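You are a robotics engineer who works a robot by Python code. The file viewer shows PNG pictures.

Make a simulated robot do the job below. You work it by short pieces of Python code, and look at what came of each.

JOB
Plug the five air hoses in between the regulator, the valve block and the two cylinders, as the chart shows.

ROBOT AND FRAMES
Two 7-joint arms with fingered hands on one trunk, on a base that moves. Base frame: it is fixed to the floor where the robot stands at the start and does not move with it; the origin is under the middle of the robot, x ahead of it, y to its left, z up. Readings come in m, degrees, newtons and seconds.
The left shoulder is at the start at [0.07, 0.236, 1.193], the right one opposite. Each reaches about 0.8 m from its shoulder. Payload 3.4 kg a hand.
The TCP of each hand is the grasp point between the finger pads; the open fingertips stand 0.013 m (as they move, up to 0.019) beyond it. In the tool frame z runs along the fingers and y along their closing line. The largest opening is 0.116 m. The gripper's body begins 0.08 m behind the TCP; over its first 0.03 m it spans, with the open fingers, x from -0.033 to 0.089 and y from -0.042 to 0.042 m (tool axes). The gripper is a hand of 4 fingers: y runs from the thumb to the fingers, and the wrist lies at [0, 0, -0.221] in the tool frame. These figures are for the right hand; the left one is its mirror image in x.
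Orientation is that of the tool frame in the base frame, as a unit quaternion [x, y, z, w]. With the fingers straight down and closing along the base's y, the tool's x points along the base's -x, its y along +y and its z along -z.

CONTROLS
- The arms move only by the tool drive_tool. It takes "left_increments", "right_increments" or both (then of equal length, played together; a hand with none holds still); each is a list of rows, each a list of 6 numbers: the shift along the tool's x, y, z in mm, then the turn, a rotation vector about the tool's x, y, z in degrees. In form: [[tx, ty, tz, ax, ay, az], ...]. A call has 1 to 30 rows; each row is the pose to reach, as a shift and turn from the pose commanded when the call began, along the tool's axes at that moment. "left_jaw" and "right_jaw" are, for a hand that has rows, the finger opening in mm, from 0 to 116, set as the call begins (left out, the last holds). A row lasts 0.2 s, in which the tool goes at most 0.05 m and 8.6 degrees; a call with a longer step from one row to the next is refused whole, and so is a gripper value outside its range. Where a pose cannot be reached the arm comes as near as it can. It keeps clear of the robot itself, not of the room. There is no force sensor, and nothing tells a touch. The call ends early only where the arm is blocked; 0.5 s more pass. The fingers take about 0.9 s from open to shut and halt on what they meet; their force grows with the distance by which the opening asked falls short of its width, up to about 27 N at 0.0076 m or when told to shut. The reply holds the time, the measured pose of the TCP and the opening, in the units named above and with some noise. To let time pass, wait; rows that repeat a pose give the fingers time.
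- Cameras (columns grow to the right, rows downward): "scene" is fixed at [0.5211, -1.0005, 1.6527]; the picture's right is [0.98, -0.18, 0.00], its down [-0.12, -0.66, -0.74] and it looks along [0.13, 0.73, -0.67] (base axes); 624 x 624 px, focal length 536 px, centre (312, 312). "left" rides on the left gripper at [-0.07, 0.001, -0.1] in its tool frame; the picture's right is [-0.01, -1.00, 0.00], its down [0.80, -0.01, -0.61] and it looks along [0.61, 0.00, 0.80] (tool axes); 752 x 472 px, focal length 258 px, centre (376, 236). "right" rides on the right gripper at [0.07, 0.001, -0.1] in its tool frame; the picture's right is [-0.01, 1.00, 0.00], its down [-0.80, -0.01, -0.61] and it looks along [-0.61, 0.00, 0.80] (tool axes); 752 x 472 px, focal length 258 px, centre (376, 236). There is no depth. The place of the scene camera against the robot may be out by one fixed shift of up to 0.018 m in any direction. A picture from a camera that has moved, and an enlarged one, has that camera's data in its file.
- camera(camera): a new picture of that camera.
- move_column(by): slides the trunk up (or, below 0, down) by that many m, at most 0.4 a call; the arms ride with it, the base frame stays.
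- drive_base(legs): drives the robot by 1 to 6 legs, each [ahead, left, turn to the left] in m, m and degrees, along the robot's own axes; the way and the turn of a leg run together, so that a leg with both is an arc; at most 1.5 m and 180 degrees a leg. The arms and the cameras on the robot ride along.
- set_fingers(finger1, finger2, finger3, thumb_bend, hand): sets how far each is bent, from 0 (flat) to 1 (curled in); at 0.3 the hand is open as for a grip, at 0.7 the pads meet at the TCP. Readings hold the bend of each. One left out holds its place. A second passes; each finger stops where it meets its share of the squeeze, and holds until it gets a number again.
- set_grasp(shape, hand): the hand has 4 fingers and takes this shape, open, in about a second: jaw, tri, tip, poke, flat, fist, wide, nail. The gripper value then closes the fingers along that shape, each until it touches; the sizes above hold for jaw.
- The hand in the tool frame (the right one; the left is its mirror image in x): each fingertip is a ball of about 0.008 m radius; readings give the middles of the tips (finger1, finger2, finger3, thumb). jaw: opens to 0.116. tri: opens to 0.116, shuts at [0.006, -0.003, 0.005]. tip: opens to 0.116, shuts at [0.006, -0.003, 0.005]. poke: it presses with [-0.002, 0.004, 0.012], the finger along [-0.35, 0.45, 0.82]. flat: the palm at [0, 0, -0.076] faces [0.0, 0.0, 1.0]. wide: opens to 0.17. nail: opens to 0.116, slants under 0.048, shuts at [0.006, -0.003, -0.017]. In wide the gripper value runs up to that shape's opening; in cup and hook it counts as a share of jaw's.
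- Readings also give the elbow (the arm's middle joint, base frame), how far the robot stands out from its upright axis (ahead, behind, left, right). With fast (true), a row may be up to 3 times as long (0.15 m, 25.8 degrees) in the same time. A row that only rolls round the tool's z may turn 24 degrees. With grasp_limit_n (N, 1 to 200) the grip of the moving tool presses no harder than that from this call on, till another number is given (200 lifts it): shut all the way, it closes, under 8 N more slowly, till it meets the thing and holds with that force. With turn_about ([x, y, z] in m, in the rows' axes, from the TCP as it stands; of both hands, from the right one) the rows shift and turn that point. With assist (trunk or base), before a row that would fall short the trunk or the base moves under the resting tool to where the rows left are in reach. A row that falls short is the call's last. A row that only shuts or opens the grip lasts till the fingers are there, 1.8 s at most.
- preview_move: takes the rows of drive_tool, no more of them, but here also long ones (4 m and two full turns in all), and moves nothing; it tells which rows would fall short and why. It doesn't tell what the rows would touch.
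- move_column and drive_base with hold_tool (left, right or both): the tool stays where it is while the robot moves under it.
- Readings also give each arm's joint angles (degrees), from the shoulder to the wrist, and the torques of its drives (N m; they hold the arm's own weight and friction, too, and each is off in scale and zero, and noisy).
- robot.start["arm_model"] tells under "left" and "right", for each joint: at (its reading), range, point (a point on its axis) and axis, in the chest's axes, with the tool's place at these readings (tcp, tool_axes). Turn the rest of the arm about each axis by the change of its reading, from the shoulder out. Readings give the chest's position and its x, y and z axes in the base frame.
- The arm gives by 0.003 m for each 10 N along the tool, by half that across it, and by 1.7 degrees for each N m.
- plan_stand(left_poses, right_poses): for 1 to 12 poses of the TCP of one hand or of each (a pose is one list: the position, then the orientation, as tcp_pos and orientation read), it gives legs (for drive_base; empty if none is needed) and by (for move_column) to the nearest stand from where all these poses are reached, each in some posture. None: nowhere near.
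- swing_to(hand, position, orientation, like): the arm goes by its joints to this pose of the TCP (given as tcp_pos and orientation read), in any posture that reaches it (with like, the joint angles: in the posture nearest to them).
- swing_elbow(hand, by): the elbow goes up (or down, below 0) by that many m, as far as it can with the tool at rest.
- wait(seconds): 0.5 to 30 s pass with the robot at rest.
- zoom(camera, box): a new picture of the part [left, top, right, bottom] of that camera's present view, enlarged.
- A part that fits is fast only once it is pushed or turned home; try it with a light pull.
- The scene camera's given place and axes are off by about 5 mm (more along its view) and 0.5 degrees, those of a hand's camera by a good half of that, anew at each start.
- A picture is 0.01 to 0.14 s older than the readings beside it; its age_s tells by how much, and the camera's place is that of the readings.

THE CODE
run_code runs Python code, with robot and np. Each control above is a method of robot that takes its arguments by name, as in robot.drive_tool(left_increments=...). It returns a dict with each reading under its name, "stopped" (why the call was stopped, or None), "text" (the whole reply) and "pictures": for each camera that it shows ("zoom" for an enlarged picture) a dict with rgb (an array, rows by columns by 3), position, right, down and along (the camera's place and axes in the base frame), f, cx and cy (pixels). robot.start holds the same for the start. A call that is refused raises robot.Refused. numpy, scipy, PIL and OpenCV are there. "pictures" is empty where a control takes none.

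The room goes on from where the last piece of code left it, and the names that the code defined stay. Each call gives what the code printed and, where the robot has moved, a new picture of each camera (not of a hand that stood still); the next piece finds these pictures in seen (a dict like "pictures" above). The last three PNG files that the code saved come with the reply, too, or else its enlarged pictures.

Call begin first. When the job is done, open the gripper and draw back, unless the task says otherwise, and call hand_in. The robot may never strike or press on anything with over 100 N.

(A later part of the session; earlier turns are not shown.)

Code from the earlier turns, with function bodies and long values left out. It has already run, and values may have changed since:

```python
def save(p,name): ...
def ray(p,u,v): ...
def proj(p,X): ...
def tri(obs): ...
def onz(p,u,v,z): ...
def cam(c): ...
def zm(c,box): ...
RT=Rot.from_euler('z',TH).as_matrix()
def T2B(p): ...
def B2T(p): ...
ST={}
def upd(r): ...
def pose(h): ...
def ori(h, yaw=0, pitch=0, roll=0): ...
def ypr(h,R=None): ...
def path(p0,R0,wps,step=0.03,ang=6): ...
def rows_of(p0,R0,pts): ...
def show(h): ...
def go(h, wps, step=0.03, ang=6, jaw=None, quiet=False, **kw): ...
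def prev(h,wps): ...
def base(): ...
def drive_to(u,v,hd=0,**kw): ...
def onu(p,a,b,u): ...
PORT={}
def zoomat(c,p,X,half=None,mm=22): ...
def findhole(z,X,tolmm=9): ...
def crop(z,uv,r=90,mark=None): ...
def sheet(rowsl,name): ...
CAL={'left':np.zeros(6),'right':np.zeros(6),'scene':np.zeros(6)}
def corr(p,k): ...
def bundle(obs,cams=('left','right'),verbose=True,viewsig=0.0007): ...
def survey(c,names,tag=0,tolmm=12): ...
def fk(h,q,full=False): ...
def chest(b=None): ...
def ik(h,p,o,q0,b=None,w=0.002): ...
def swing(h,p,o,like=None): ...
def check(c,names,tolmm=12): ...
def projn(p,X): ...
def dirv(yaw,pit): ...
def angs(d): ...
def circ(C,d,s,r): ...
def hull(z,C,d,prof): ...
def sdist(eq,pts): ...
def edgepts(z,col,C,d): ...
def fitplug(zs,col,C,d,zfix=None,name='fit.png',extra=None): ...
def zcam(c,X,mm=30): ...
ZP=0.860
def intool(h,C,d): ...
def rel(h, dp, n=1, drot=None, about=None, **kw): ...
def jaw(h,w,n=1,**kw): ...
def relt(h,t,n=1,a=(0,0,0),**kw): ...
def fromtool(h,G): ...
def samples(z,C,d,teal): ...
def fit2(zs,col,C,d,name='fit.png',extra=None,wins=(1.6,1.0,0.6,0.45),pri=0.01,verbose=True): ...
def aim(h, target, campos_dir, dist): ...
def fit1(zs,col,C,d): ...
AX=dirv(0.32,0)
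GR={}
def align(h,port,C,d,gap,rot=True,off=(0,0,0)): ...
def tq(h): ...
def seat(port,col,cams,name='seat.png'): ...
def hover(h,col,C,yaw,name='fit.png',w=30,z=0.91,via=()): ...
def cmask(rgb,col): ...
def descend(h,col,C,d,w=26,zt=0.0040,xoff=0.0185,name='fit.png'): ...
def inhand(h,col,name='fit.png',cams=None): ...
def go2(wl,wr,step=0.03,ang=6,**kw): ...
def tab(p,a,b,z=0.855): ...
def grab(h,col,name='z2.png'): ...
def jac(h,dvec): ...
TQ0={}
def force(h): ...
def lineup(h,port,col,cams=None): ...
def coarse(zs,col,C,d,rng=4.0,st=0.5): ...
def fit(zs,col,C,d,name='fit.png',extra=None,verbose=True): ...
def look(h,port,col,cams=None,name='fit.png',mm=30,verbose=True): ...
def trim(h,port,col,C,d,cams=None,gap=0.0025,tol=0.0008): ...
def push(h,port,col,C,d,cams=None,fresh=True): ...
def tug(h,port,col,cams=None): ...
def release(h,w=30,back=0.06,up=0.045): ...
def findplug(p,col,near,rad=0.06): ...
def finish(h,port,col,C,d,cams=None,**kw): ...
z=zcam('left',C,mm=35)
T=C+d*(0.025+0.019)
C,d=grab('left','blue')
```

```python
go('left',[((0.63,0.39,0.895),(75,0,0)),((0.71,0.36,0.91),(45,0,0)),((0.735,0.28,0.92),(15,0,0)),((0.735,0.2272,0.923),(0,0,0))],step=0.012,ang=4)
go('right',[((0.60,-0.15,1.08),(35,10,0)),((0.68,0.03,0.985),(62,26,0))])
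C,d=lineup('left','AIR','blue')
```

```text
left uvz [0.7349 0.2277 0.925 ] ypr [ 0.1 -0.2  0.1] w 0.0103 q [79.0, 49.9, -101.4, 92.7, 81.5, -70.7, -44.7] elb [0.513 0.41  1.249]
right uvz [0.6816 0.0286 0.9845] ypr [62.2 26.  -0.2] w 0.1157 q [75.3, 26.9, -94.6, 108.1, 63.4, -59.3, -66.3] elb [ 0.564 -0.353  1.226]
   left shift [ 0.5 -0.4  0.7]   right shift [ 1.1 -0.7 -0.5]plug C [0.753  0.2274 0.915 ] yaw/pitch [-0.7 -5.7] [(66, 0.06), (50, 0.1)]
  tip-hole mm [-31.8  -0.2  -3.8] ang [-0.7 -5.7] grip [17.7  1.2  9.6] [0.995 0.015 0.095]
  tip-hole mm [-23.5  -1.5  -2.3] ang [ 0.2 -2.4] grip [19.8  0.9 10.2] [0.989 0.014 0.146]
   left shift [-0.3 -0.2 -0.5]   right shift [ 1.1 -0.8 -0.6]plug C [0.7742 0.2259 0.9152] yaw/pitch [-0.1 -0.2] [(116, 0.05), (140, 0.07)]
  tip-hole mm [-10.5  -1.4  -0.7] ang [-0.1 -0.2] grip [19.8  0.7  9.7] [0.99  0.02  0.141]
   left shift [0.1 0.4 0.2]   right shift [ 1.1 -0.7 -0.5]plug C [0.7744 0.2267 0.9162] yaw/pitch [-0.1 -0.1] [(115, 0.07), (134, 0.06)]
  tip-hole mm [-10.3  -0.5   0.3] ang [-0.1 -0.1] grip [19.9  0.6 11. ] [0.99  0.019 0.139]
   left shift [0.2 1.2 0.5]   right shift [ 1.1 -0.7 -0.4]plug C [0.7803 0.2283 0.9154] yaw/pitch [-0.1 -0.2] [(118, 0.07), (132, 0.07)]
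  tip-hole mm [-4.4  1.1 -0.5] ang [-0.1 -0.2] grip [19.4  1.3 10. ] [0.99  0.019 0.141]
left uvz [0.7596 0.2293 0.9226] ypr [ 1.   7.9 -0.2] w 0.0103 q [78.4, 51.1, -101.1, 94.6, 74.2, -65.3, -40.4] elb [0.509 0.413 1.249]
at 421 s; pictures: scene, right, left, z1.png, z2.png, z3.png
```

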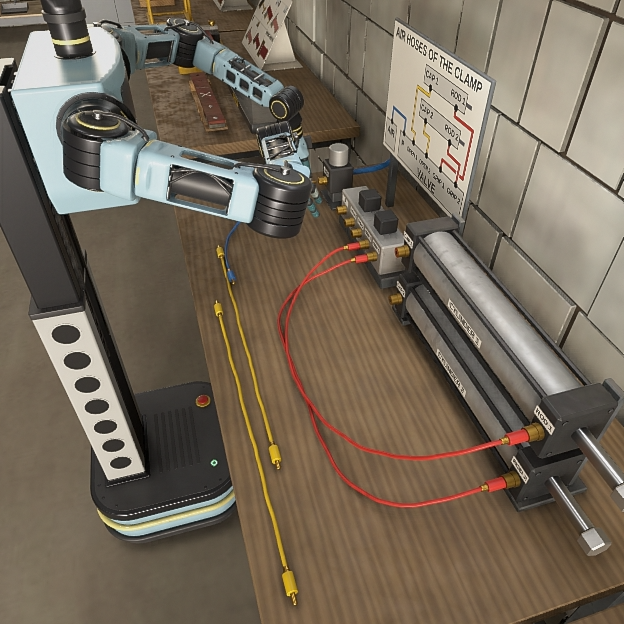

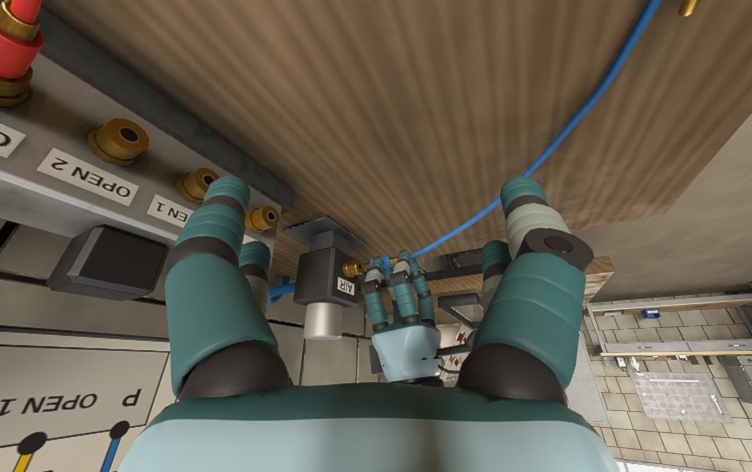

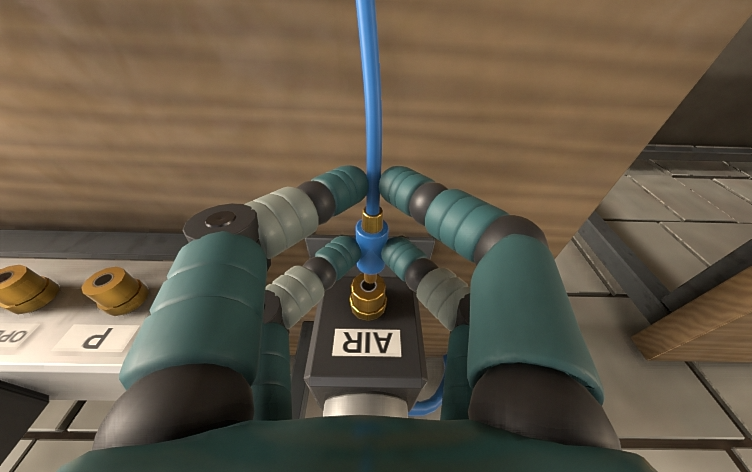

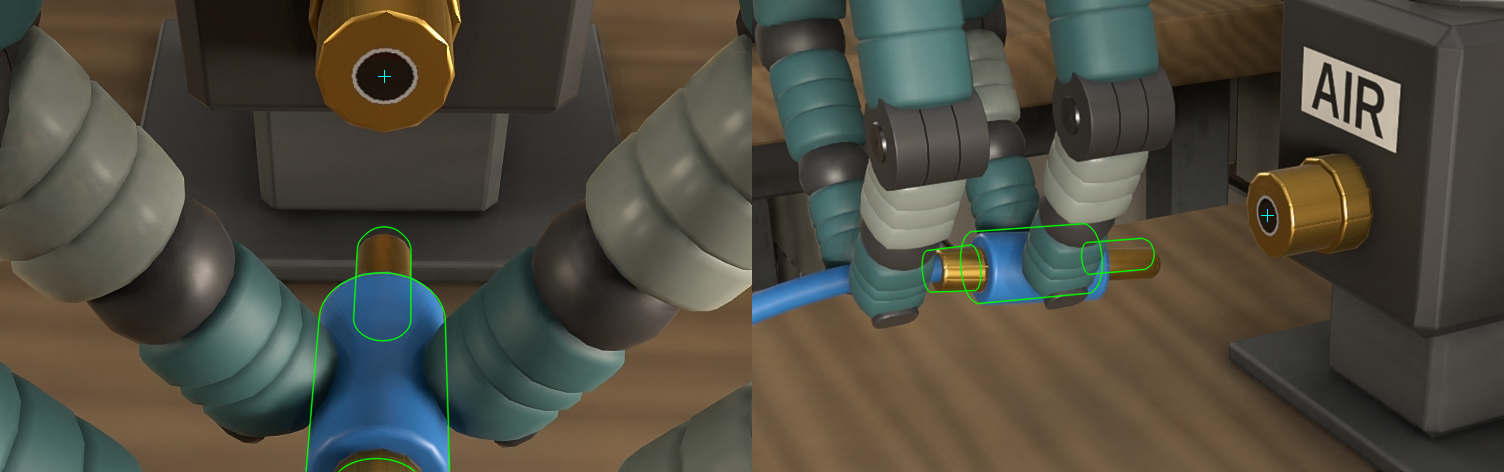

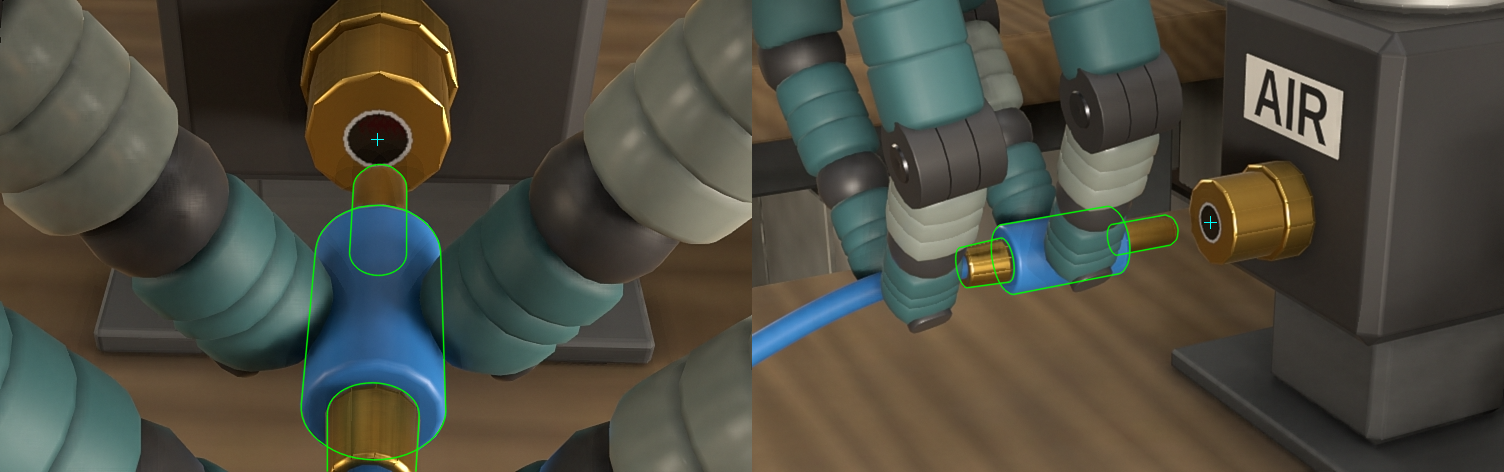

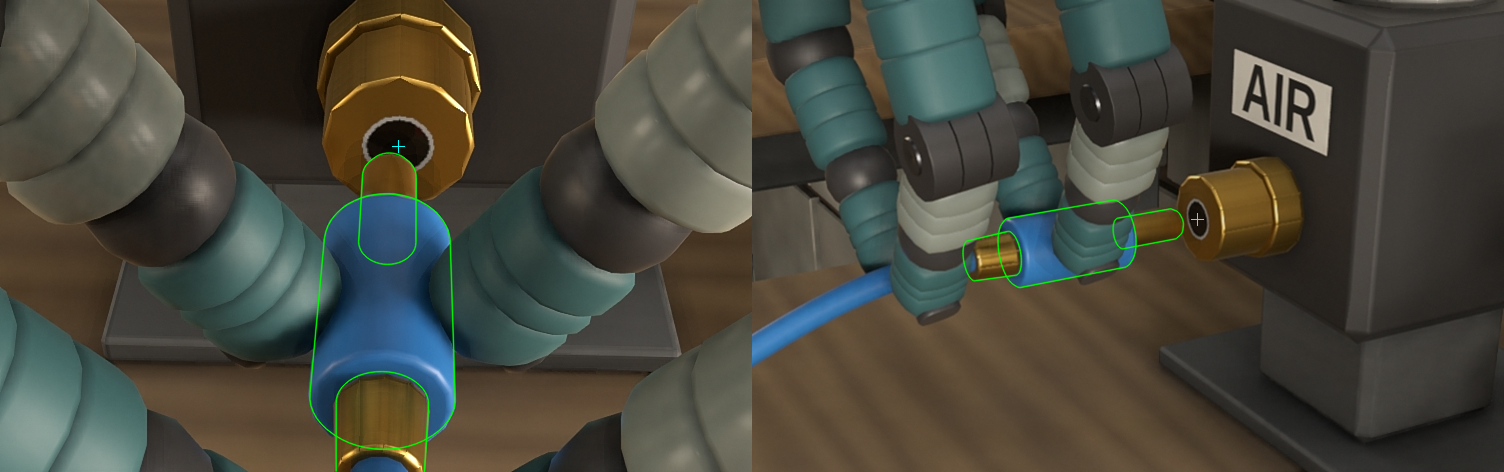

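```python
C,d,ok=finish('left','AIR','blue',C,d,w=30);print(ok)
```

```text
tip-hole mm [-3.4  0.8  0.5] ang [-0.1 -0.2] grip [19.4  0.8 10.5] [0.99  0.02  0.142]
  tip-hole mm [-2.9 -0.2  0.7] ang [-0.1 -0.3] grip [19.1  0.4 10.6] [0.99  0.02  0.142]
step 5.9 F 0.4  tip-hole mm [3.2 0.2 0.1] ang [-0.2 -0.8] grip [19.4  0.5  9.4] [0.988 0.022 0.15 ]
step 5.0 F 3.9  tip-hole mm [ 7.6 -0.1 -0.3] ang [-0.4 -1.2] grip [21.7  0.1 11.8] [0.987 0.024 0.157]
step 5.0 F 7.4  tip-hole mm [12.3 -0.3 -0.4] ang [-0.4  0.2] grip [21.3  1.8 11.1] [0.991 0.025 0.133]
step 3.0 F 9.9  tip-hole mm [10.3  0.3 -0.1] ang [-0.6  0.1] grip [17.4  1.  11.5] [0.99  0.029 0.136]
step 3.0 F 13.7  tip-hole mm [13.4  0.4 -1.5] ang [-1.7  1.2] grip [18.9  0.3 12.7] [0.992 0.05  0.115]
step 3.0 F 9.9  tip-hole mm [12.  -0.6  0.2] ang [0.  0.4] grip [13.7  2.5 10.7] [0.991 0.017 0.133]
step 3.0 F 11.1  tip-hole mm [13.1 -0.4 -0.2] ang [-0.2 -0. ] grip [12.5  1.6 10.6] [0.99  0.024 0.138]
ABORT 0.006705610359110191 11.072409303771808 0.5637953934170024
False
at 426 s; pictures: scene, left, z1.png, z2.png, z3.png
```

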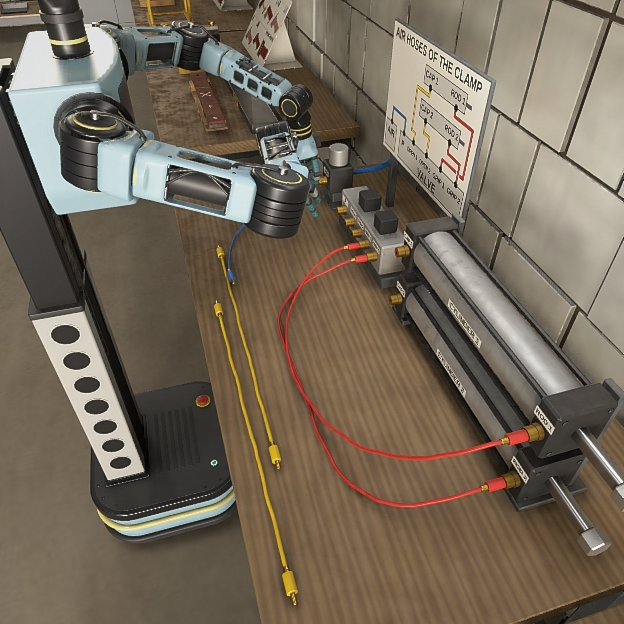

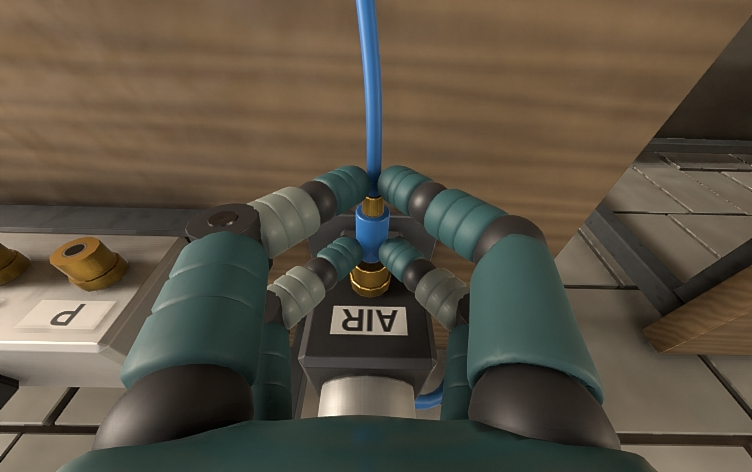

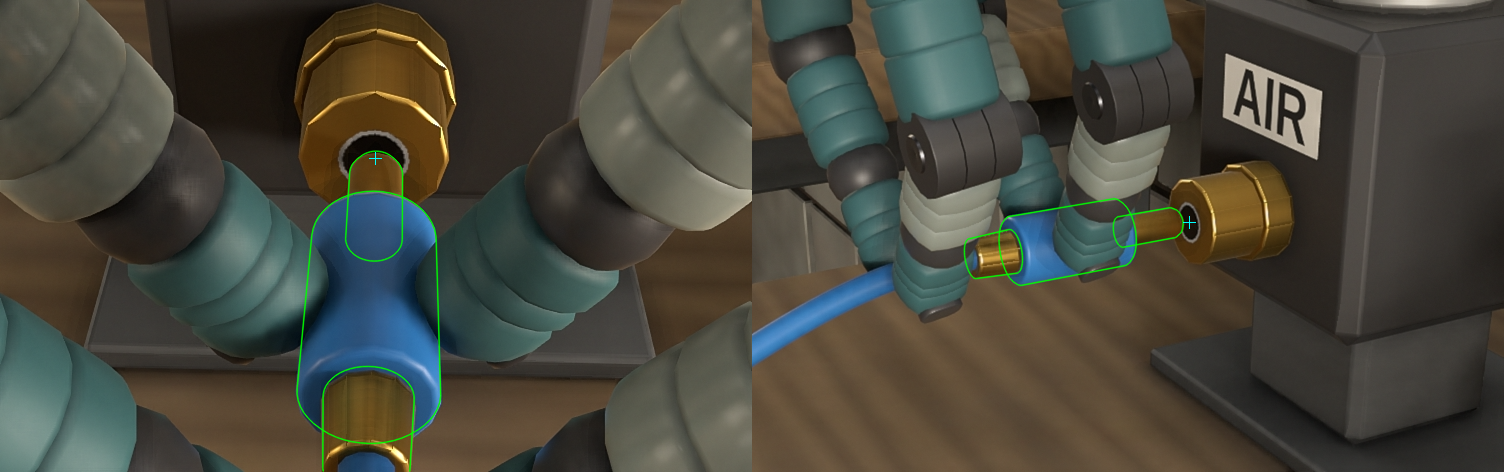

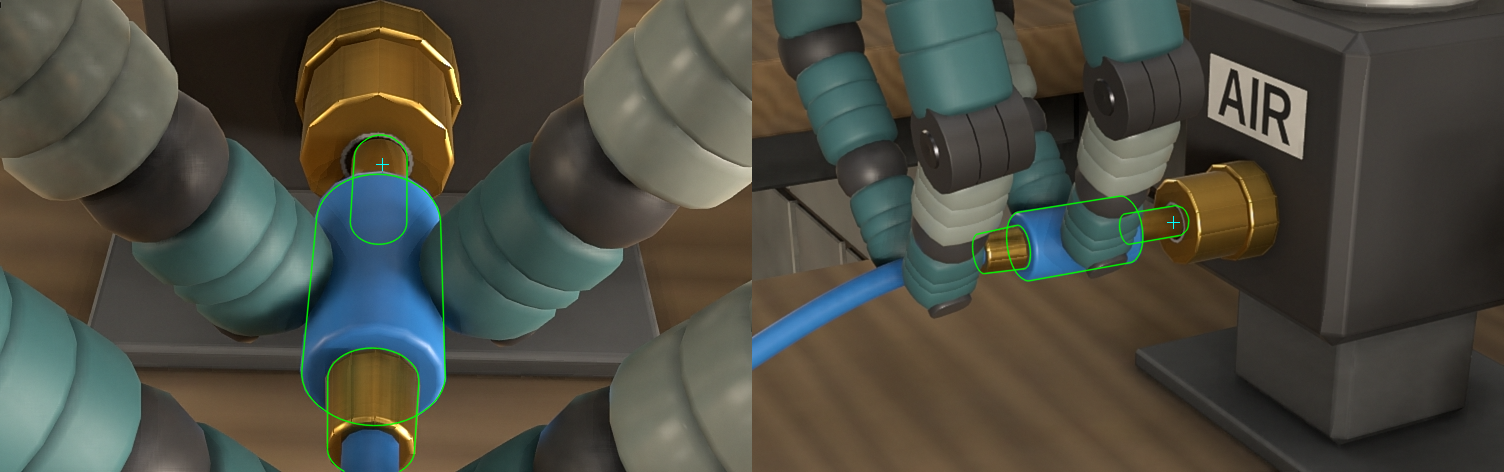

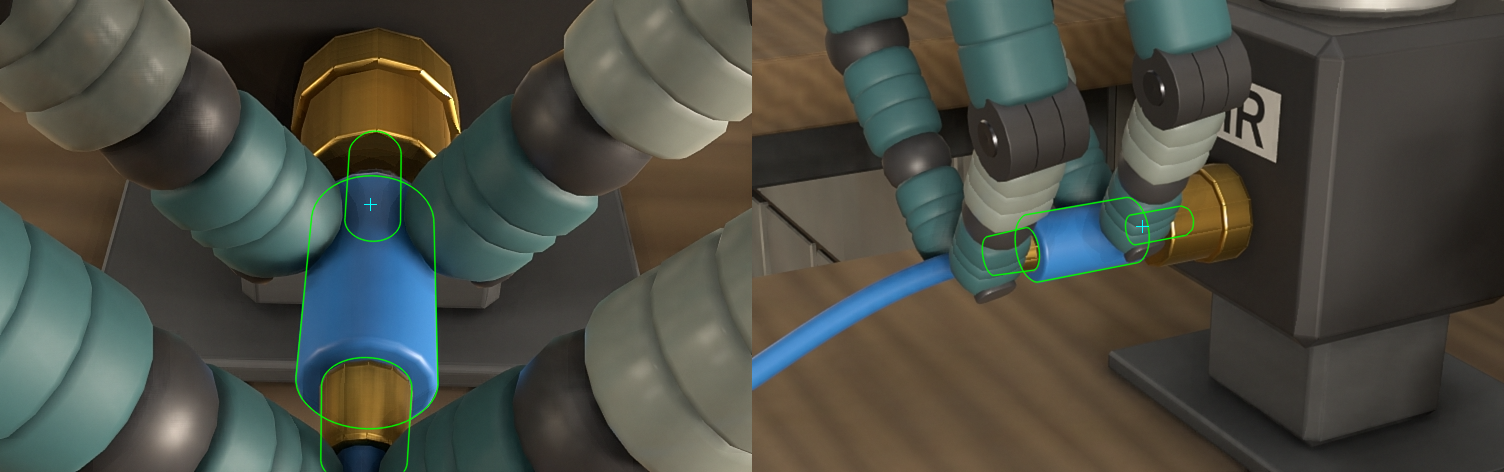

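```python
def regrip(h,port,col,cams=None,xo=0.021,zo=0.004):
    F=force(h);rel(h,-AX*max(F,0)/4000,1)
    C,d=look(h,port,col,cams,name=None,verbose=False)
    jaw(h,26,n=2)
    y,pt,ro=ypr(h);R=RT.T@ori(h,0.32,1.0,ro);sg=-1 if h=='right' else 1
    dep=(C+d*0.03-PORT[port])@AX;Cp=PORT[port]+AX*(dep-0.03)
    T=Cp-R@np.array([sg*xo,0,zo])
    go(h,[(T,(0.32,1.0,ro))],step=0.005,ang=3)
    GR[h]=intool(h,Cp,AX)
    C,d=look(h,port,col,cams,name='z1.png',verbose=False)
    g=GR[h][0];e=g-np.array([sg*xo,0,zo]);e[0]=0
    if np.linalg.norm(e)>0.0012: relt(h,e*0.8,1);GR[h]=intool(h,C,d)
    TQ0[h]=np.array(ST[h+'_joint torques'])
    jaw(h,0,n=5,grasp_limit_n=6);jaw(h,0,n=3,grasp_limit_n=200)
    return look(h,port,col,cams,name='z2.png',verbose=False)
C,d=regrip('left','AIR','blue')
C,d,ok=push('left','AIR','blue',C,d,fresh=False)
```

```text
tip-hole mm [13.  -0.3 -0. ] ang [-0.1  0.3] grip [12.4  1.6 10.8] [0.991 0.022 0.134]
w 0.0268 tips [[-18.8, 21.3, 4.7], [19.1, 20.6, 5.7], [18.6, -21.0, 4.5], [-19.1, -20.8, 3.6]] [0.61, 0.61, 0.61, 0.61]
left uvz [0.7766 0.2277 0.9193] ypr [ 0.7  1.1 -0.2] w 0.0268 q [77.4, 44.1, -98.8, 81.5, 82.4, -70.3, -49.6] elb [0.528 0.389 1.241]
  tip-hole mm [12.9 -0.8 -0.8] ang [-0.4  2. ] grip [20.8  1.3  5.7] [ 1.     0.018 -0.014]
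w 0.0038 tips [[-19.2, 6.3, 4.6], [19.2, 11.0, 5.5], [19.3, -15.9, 3.6], [-19.0, -10.0, 5.0]] [0.7, 0.68, 0.65, 0.69]
w 0.0037 tips [[-19.2, 6.6, 5.1], [19.5, 9.0, 3.5], [19.3, -15.1, 3.9], [-19.5, -8.7, 4.1]] [0.71, 0.7, 0.66, 0.69]
  tip-hole mm [12.5  0.5 -1.2] ang [0.  1.6] grip [20.4 -2.2  1.8] [ 1.     0.009 -0.011]
step 3.0 F 6.2  tip-hole mm [11.1 -0.4  1.1] ang [-0.3  1.4] grip [18.8 -1.2 -0.4] [ 1.     0.016 -0.01 ]
step 3.0 F 12.8  tip-hole mm [11.2 -1.4  1.6] ang [-0.4  1.1] grip [18.4  0.1 -0.9] [ 1.     0.019 -0.009]
step 3.0 F 13.8  tip-hole mm [17.   0.2  0. ] ang [1.  0.7] grip [19.  -1.2 -0.4] [ 1.    -0.006 -0.003]
HOME
at 435 s; pictures: scene, left, z1.png, z2.png, z3.png
```

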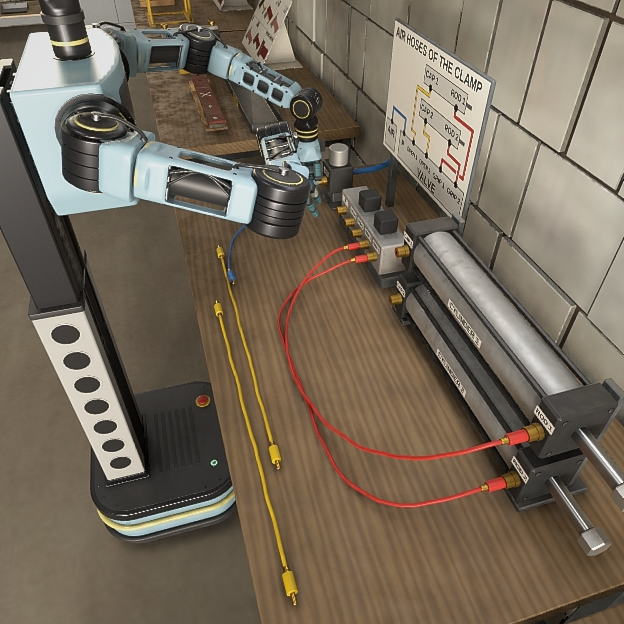

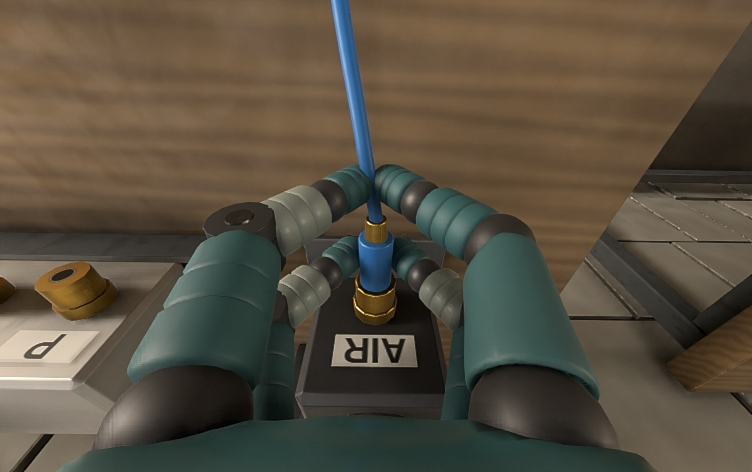

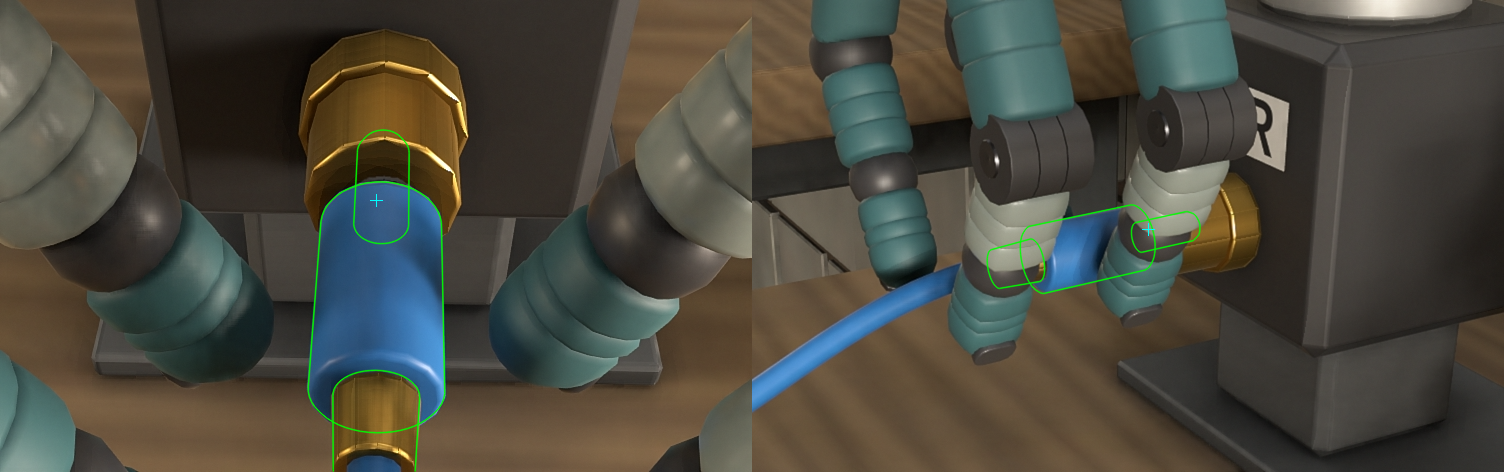

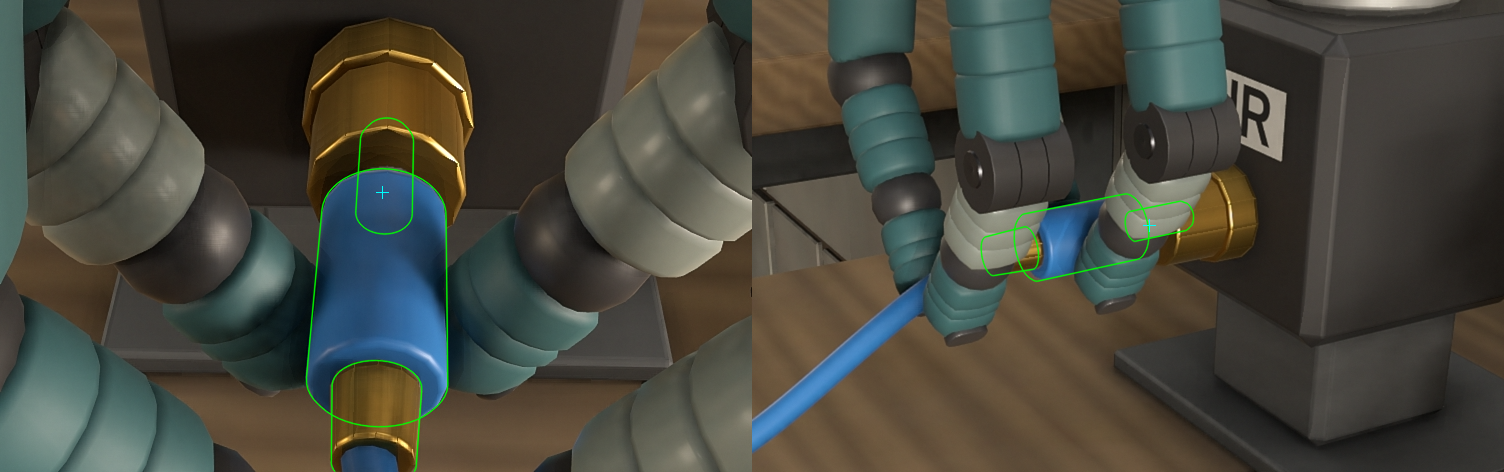

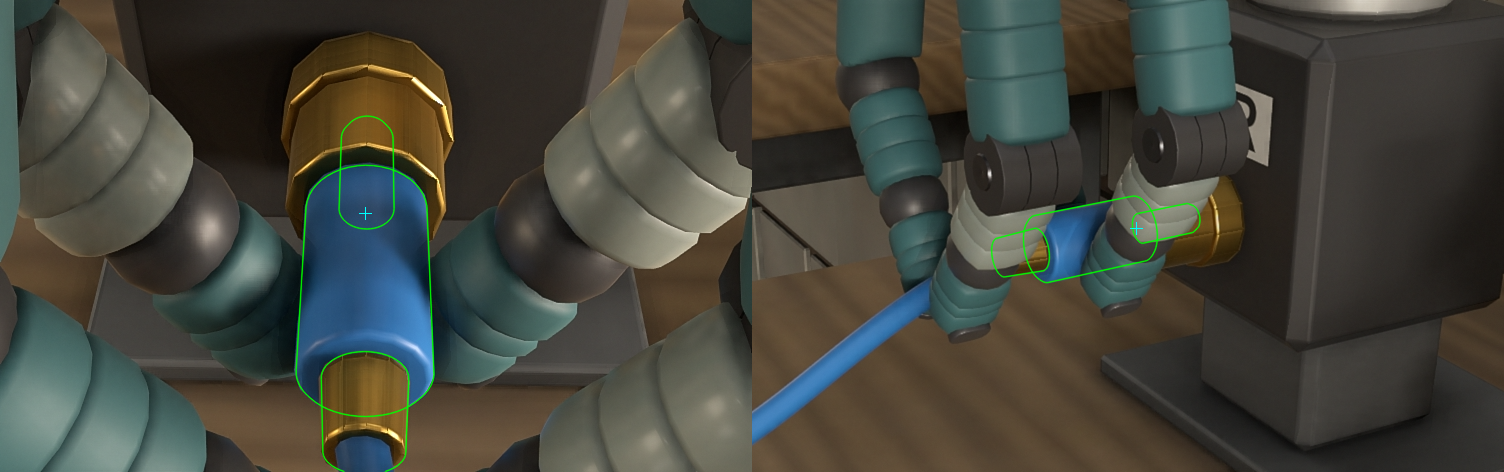

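```python
if tug('left','AIR','blue'):
    release('left',w=30);seat('AIR','blue',['left','right'])
    go('left',[((0.66,0.24,1.08),(0,0,0))])
    go('right',[((0.60,-0.05,1.05),(20,10,0)),((0.55,-0.05,1.0),(-60,0,0))],jaw=30)
```

```text
pull F -6.5  tip-hole mm [16.4 -0.2  1.5] ang [1.  0.8] grip [20.6 -0.1 -0.9] [ 1.    -0.008  0.002]
F -4.1 fast
w 0.0317 tips [[-18.6, 24.2, 3.5], [19.5, 24.4, 4.3], [19.2, -23.1, 4.7], [-18.7, -23.3, 5.1]] [0.59, 0.59, 0.59, 0.59]
left uvz [0.7144 0.226  1.0105] ypr [ 0.7  1.5 -0.2] w 0.0312 q [87.5, 58.0, -97.7, 106.8, 84.7, -79.9, -39.6] elb [0.488 0.434 1.283]
plug C [0.8008 0.2273 0.9177] yaw/pitch [ 0.4 -0.8] [(125, 0.06), (199, 0.13)]
AIR tip-hole [16.2  0.3  1.4]
left uvz [0.659  0.2409 1.0794] ypr [-0.1 -0.2  0.2] w 0.0312 q [93.6, 68.0, -92.4, 120.1, 91.6, -90.5, -37.8] elb [0.448 0.459 1.301]
right uvz [ 0.5482 -0.0506  1.0015] ypr [-59.9   0.2  -0.3] w 0.0296 q [67.8, 27.3, -85.9, 125.9, 70.4, -96.6, 66.5] elb [ 0.552 -0.354  1.2  ]
at 448 s; pictures: scene, right, left, z1.png, seat.png
```

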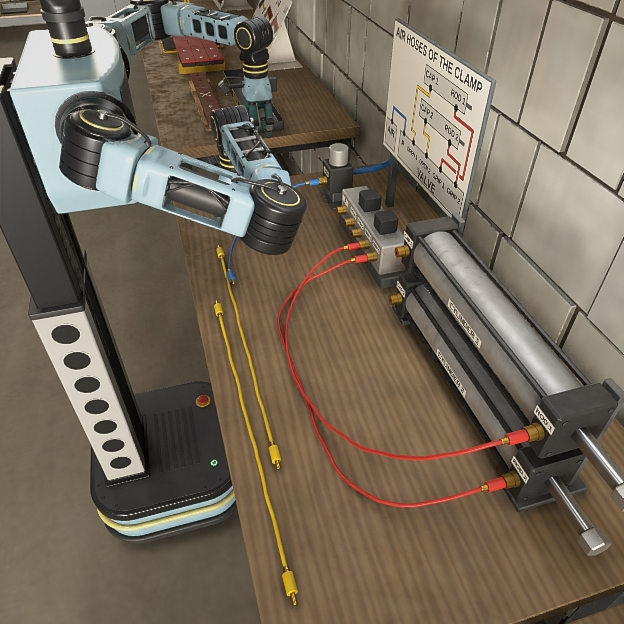

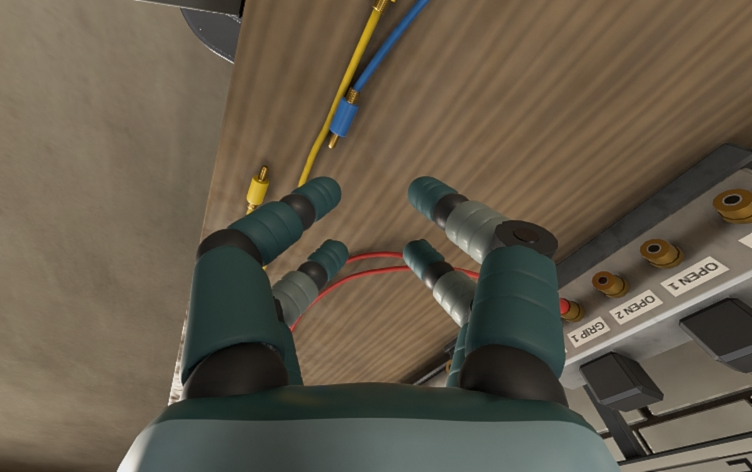

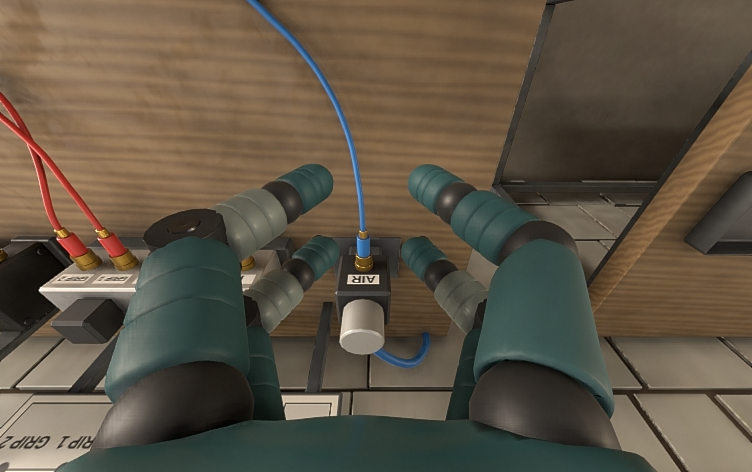

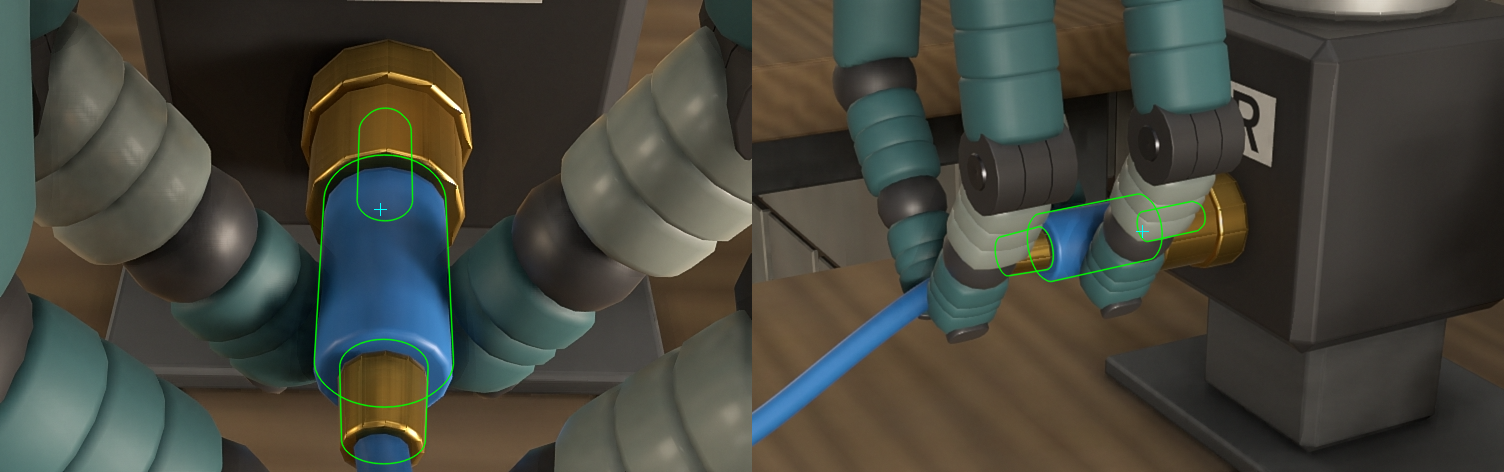

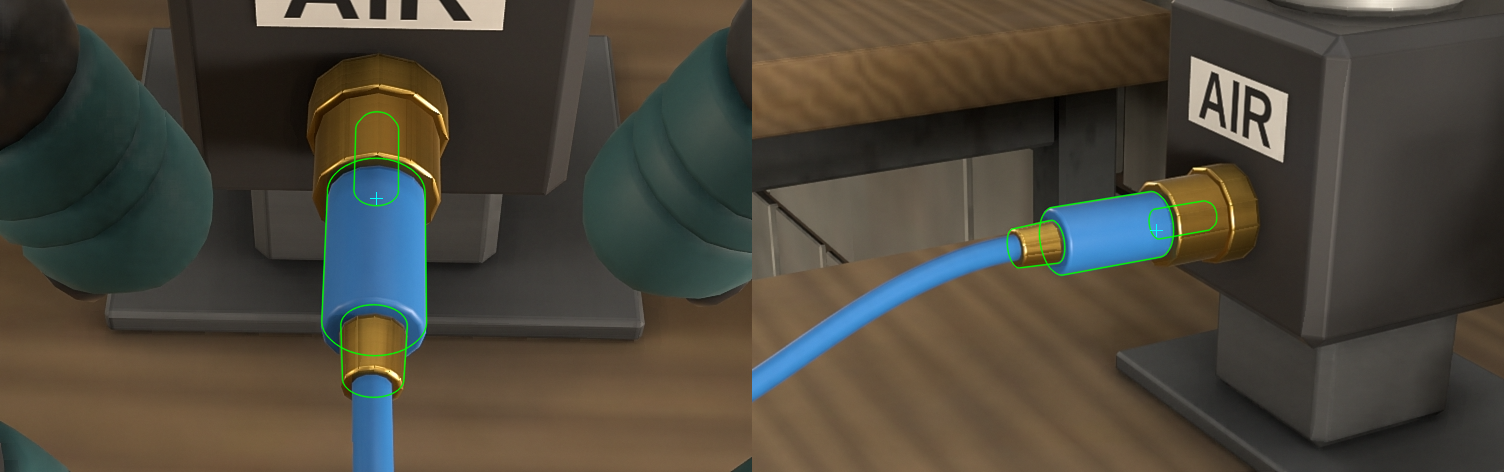

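```python
p=corr(seen['right'],CAL['right'])
for a,b in [(344,118),(355,88),(380,55),(405,25),(425,2),(310,160),(345,80),(372,20)]: print((a,b),tab(p,a,b,0.857))
go('right',[((0.58,-0.25,1.08),(0,0,0))])
go('left',[((0.60,0.15,1.03),(30,0,0)),((0.56,0.07,0.99),(55,0,0))],jaw=24)
```

```text
(344, 118) [ 0.5141 -0.0466  0.857 ]
(355, 88) [ 0.512  -0.0208  0.857 ]
(380, 55) [0.5187 0.0092 0.857 ]
(405, 25) [0.5256 0.0342 0.857 ]
(425, 2) [0.5309 0.0518 0.857 ]
(310, 160) [ 0.5017 -0.0983  0.857 ]
(345, 80) [ 0.5022 -0.0198  0.857 ]
(372, 20) [0.5029 0.0245 0.857 ]
right uvz [ 0.5799 -0.2489  1.0807] ypr [-0.1  0.2 -0. ] w 0.0296 q [75.1, 73.5, -72.9, 138.4, 89.0, -94.8, -25.9] elb [ 0.419 -0.509  1.274]
left uvz [0.5608 0.0712 0.9904] ypr [54.8 -0.1 -0.1] w 0.023 q [82.2, 40.4, -100.4, 131.0, 75.2, -82.3, 57.2] elb [0.541 0.372 1.259]
at 455 s; pictures: scene, right, left
```

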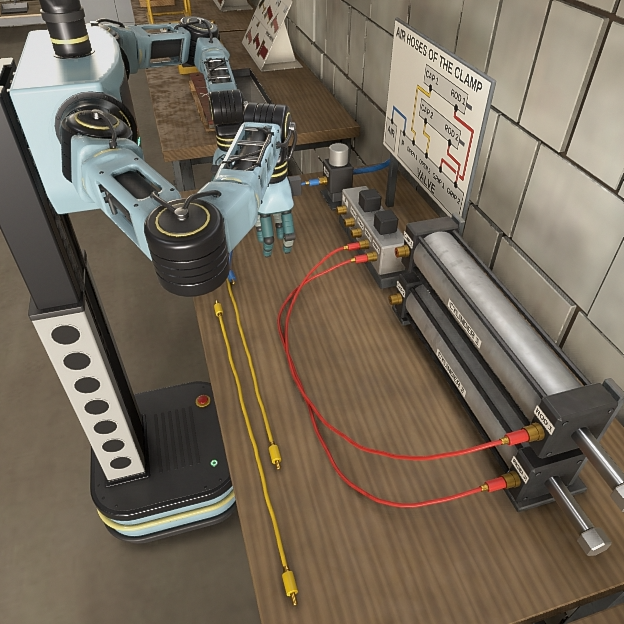

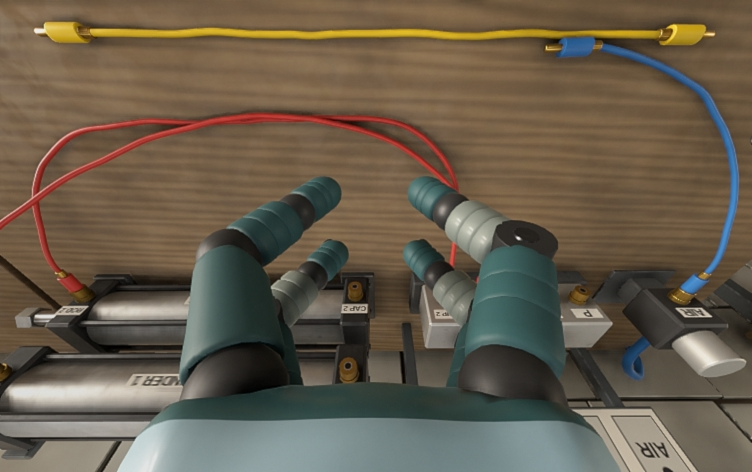

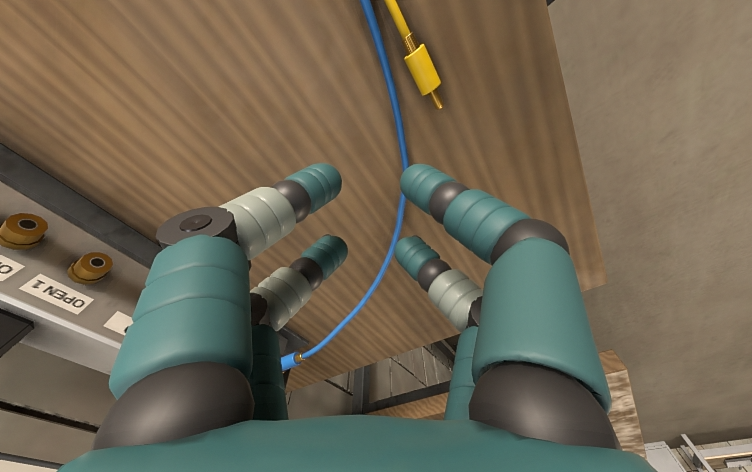

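```python
p=corr(seen['left'],CAL['left'])
A=tab(p,395,100,0.856);B=tab(p,403,145,0.856);print(A,B)
M=(A+B)/2;yw=np.degrees(np.arctan2(B[1]-A[1],B[0]-A[0]));print(M,yw)
go('left',[((M[0],M[1],0.91),(yw,0,0)),((M[0],M[1],0.865),(yw,0,0))],step=0.015)
save(cam('left'),'z1.png')
jaw('left',0,n=6,grasp_limit_n=6)
go('left',[((M[0]+0.02,M[1],0.866),(yw+15,0,0)),((0.59,0.085,0.866),(100,0,0))],step=0.008,ang=4)
jaw('left',24,n=2,grasp_limit_n=200)
go('left',[((0.59,0.085,0.95),(100,0,0)),((0.61,0.05,1.0),(10,0,0)),((0.61,0.0,0.98),(-80,0,0))])
```

```text
[0.5314 0.0574 0.856 ] [0.5441 0.0912 0.856 ]
[0.5377 0.0743 0.856 ] 69.33757950915904
left uvz [0.5356 0.074  0.866 ] ypr [68.8  0.2  0.1] w 0.023 q [67.8, 36.4, -111.1, 121.9, 55.1, -72.7, 73.6] elb [0.535 0.36  1.194]
w 0.0 tips [[-19.4, 6.1, 6.5], [19.2, 6.6, 6.2], [19.4, -6.3, 5.5], [-18.3, -4.8, 6.7]] [0.7, 0.7, 0.71, 0.7]
left uvz [0.5904 0.0843 0.8671] ypr [100.3  -0.1  -0.2] w 0.0 q [65.5, 38.4, -103.7, 113.8, 59.2, -72.6, 93.2] elb [0.526 0.363 1.195]
w 0.0243 tips [[-19.2, 19.6, 4.6], [18.4, 20.3, 4.9], [18.8, -19.2, 4.8], [-18.2, -20.5, 5.2]] [0.61, 0.62, 0.62, 0.61]
left uvz [0.6104 0.0005 0.9815] ypr [-79.9  -0.2   0. ] w 0.0239 q [86.1, 22.8, -102.6, 111.7, 81.2, -78.4, -79.6] elb [0.579 0.299 1.268]
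at 471 s; pictures: scene, left, z1.png
```

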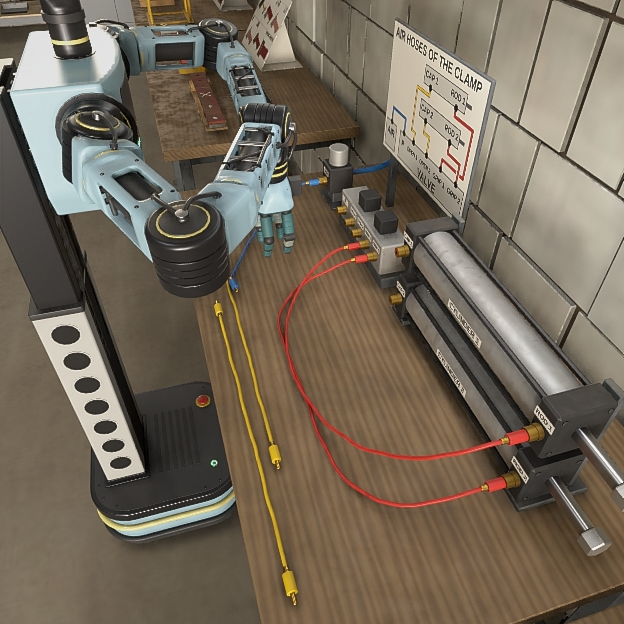

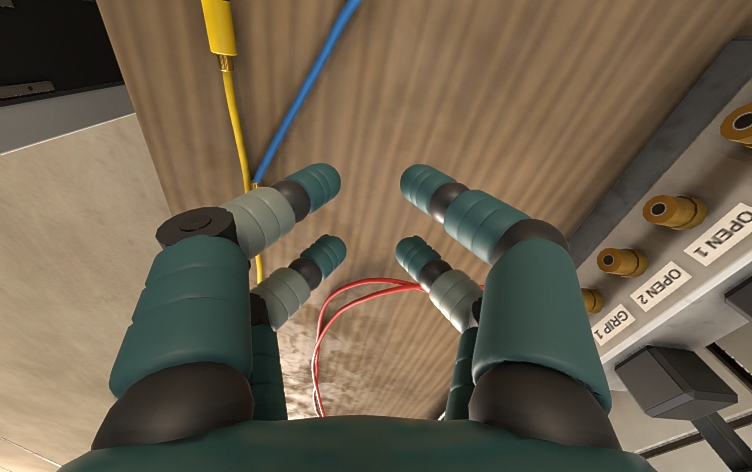

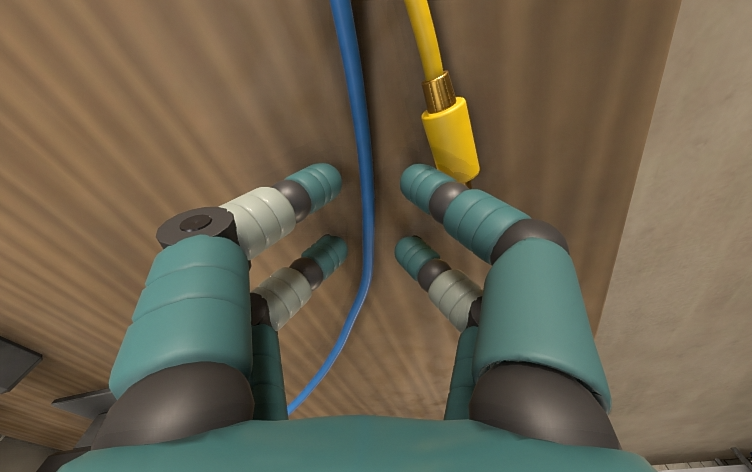

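```python
p=corr(seen['left'],CAL['left'])
for a,b in [(257,183),(272,152),(288,120),(308,82),(330,45),(352,5),(246,180),(238,130),(228,80)]: print((a,b),tab(p,a,b,0.856))
A=tab(p,288,120,0.856);B=tab(p,312,75,0.856);M=(A+B)/2;yw=np.degrees(np.arctan2(A[1]-B[1],A[0]-B[0]));print(M,yw)
go('left',[((M[0],M[1],0.91),(yw,0,0))],step=0.02,jaw=14)
```

```text
(257, 183) [ 0.511  -0.0577  0.856 ]
(272, 152) [ 0.526  -0.0257  0.856 ]
(288, 120) [0.5398 0.0028 0.856 ]
(308, 82) [0.5545 0.032  0.856 ]
(330, 45) [0.5685 0.0567 0.856 ]
(352, 5) [0.5805 0.0796 0.856 ]
(246, 180) [ 0.5014 -0.0565  0.856 ]
(238, 130) [ 0.5    -0.0125  0.856 ]
(228, 80) [0.4974 0.0224 0.856 ]
[0.5485 0.0199 0.856 ] -117.0354272782289
left uvz [0.5467 0.0201 0.9102] ypr [-116.8   -0.     0. ] w 0.0147 q [81.0, 23.7, -114.0, 119.7, 68.1, -70.8, -105.2] elb [0.572 0.304 1.24 ]
at 473 s; pictures: scene, left
```

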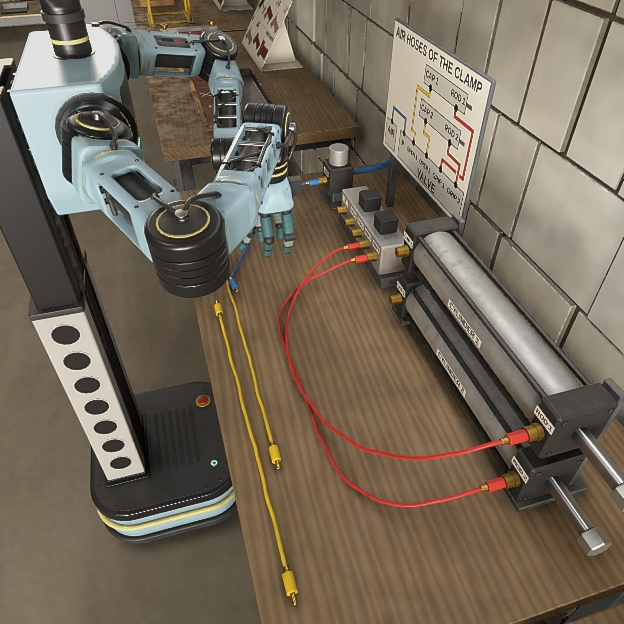

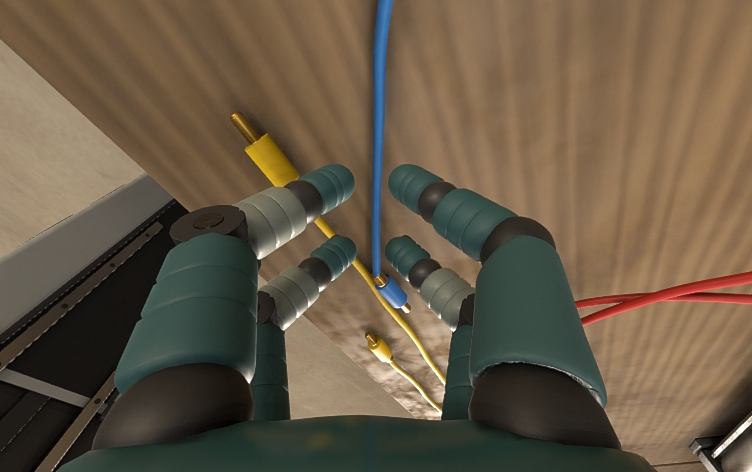

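```python
M2=M+dirv(yw,0)*0.012
go('left',[((M2[0],M2[1],0.8645),(yw,0,0))],step=0.012)
jaw('left',0,n=6,grasp_limit_n=8)
go('left',[((0.60,0.03,0.866),(-110,0,0)),((0.635,0.06,0.866),(-90,0,0)),((0.645,0.075,0.866),(-80,0,0))],step=0.008,ang=4)
save(cam('left'),'z1.png')
jaw('left',24,n=2,grasp_limit_n=200)
go('left',[((0.645,0.075,0.92),(-80,0,0)),((0.63,0.05,0.96),(-90,0,0))])
```

```text
left uvz [0.5443 0.0067 0.8648] ypr [-116.8    0.1   -0.1] w 0.0147 q [75.8, 18.8, -117.4, 111.9, 63.6, -66.9, -104.8] elb [0.575 0.283 1.218]
w 0.0002 tips [[-20.0, 7.6, 5.9], [18.8, 8.1, 6.6], [19.6, -7.1, 6.3], [-18.8, -3.8, 5.5]] [0.69, 0.69, 0.7, 0.7]
left uvz [0.6449 0.0751 0.8657] ypr [-79.8   0.2  -0.3] w 0.0002 q [75.4, 31.0, -111.0, 101.4, 70.6, -65.2, -92.6] elb [0.554 0.333 1.224]
w 0.0239 tips [[-18.4, 20.1, 4.9], [18.6, 19.5, 4.9], [19.2, -20.2, 5.8], [-18.8, -20.2, 5.3]] [0.62, 0.62, 0.61, 0.62]
left uvz [0.6302 0.0499 0.9592] ypr [-90.    0.    0.3] w 0.0239 q [85.7, 31.4, -106.1, 112.9, 78.6, -74.6, -96.3] elb [0.565 0.334 1.265]
at 483 s; pictures: scene, left, z1.png
```

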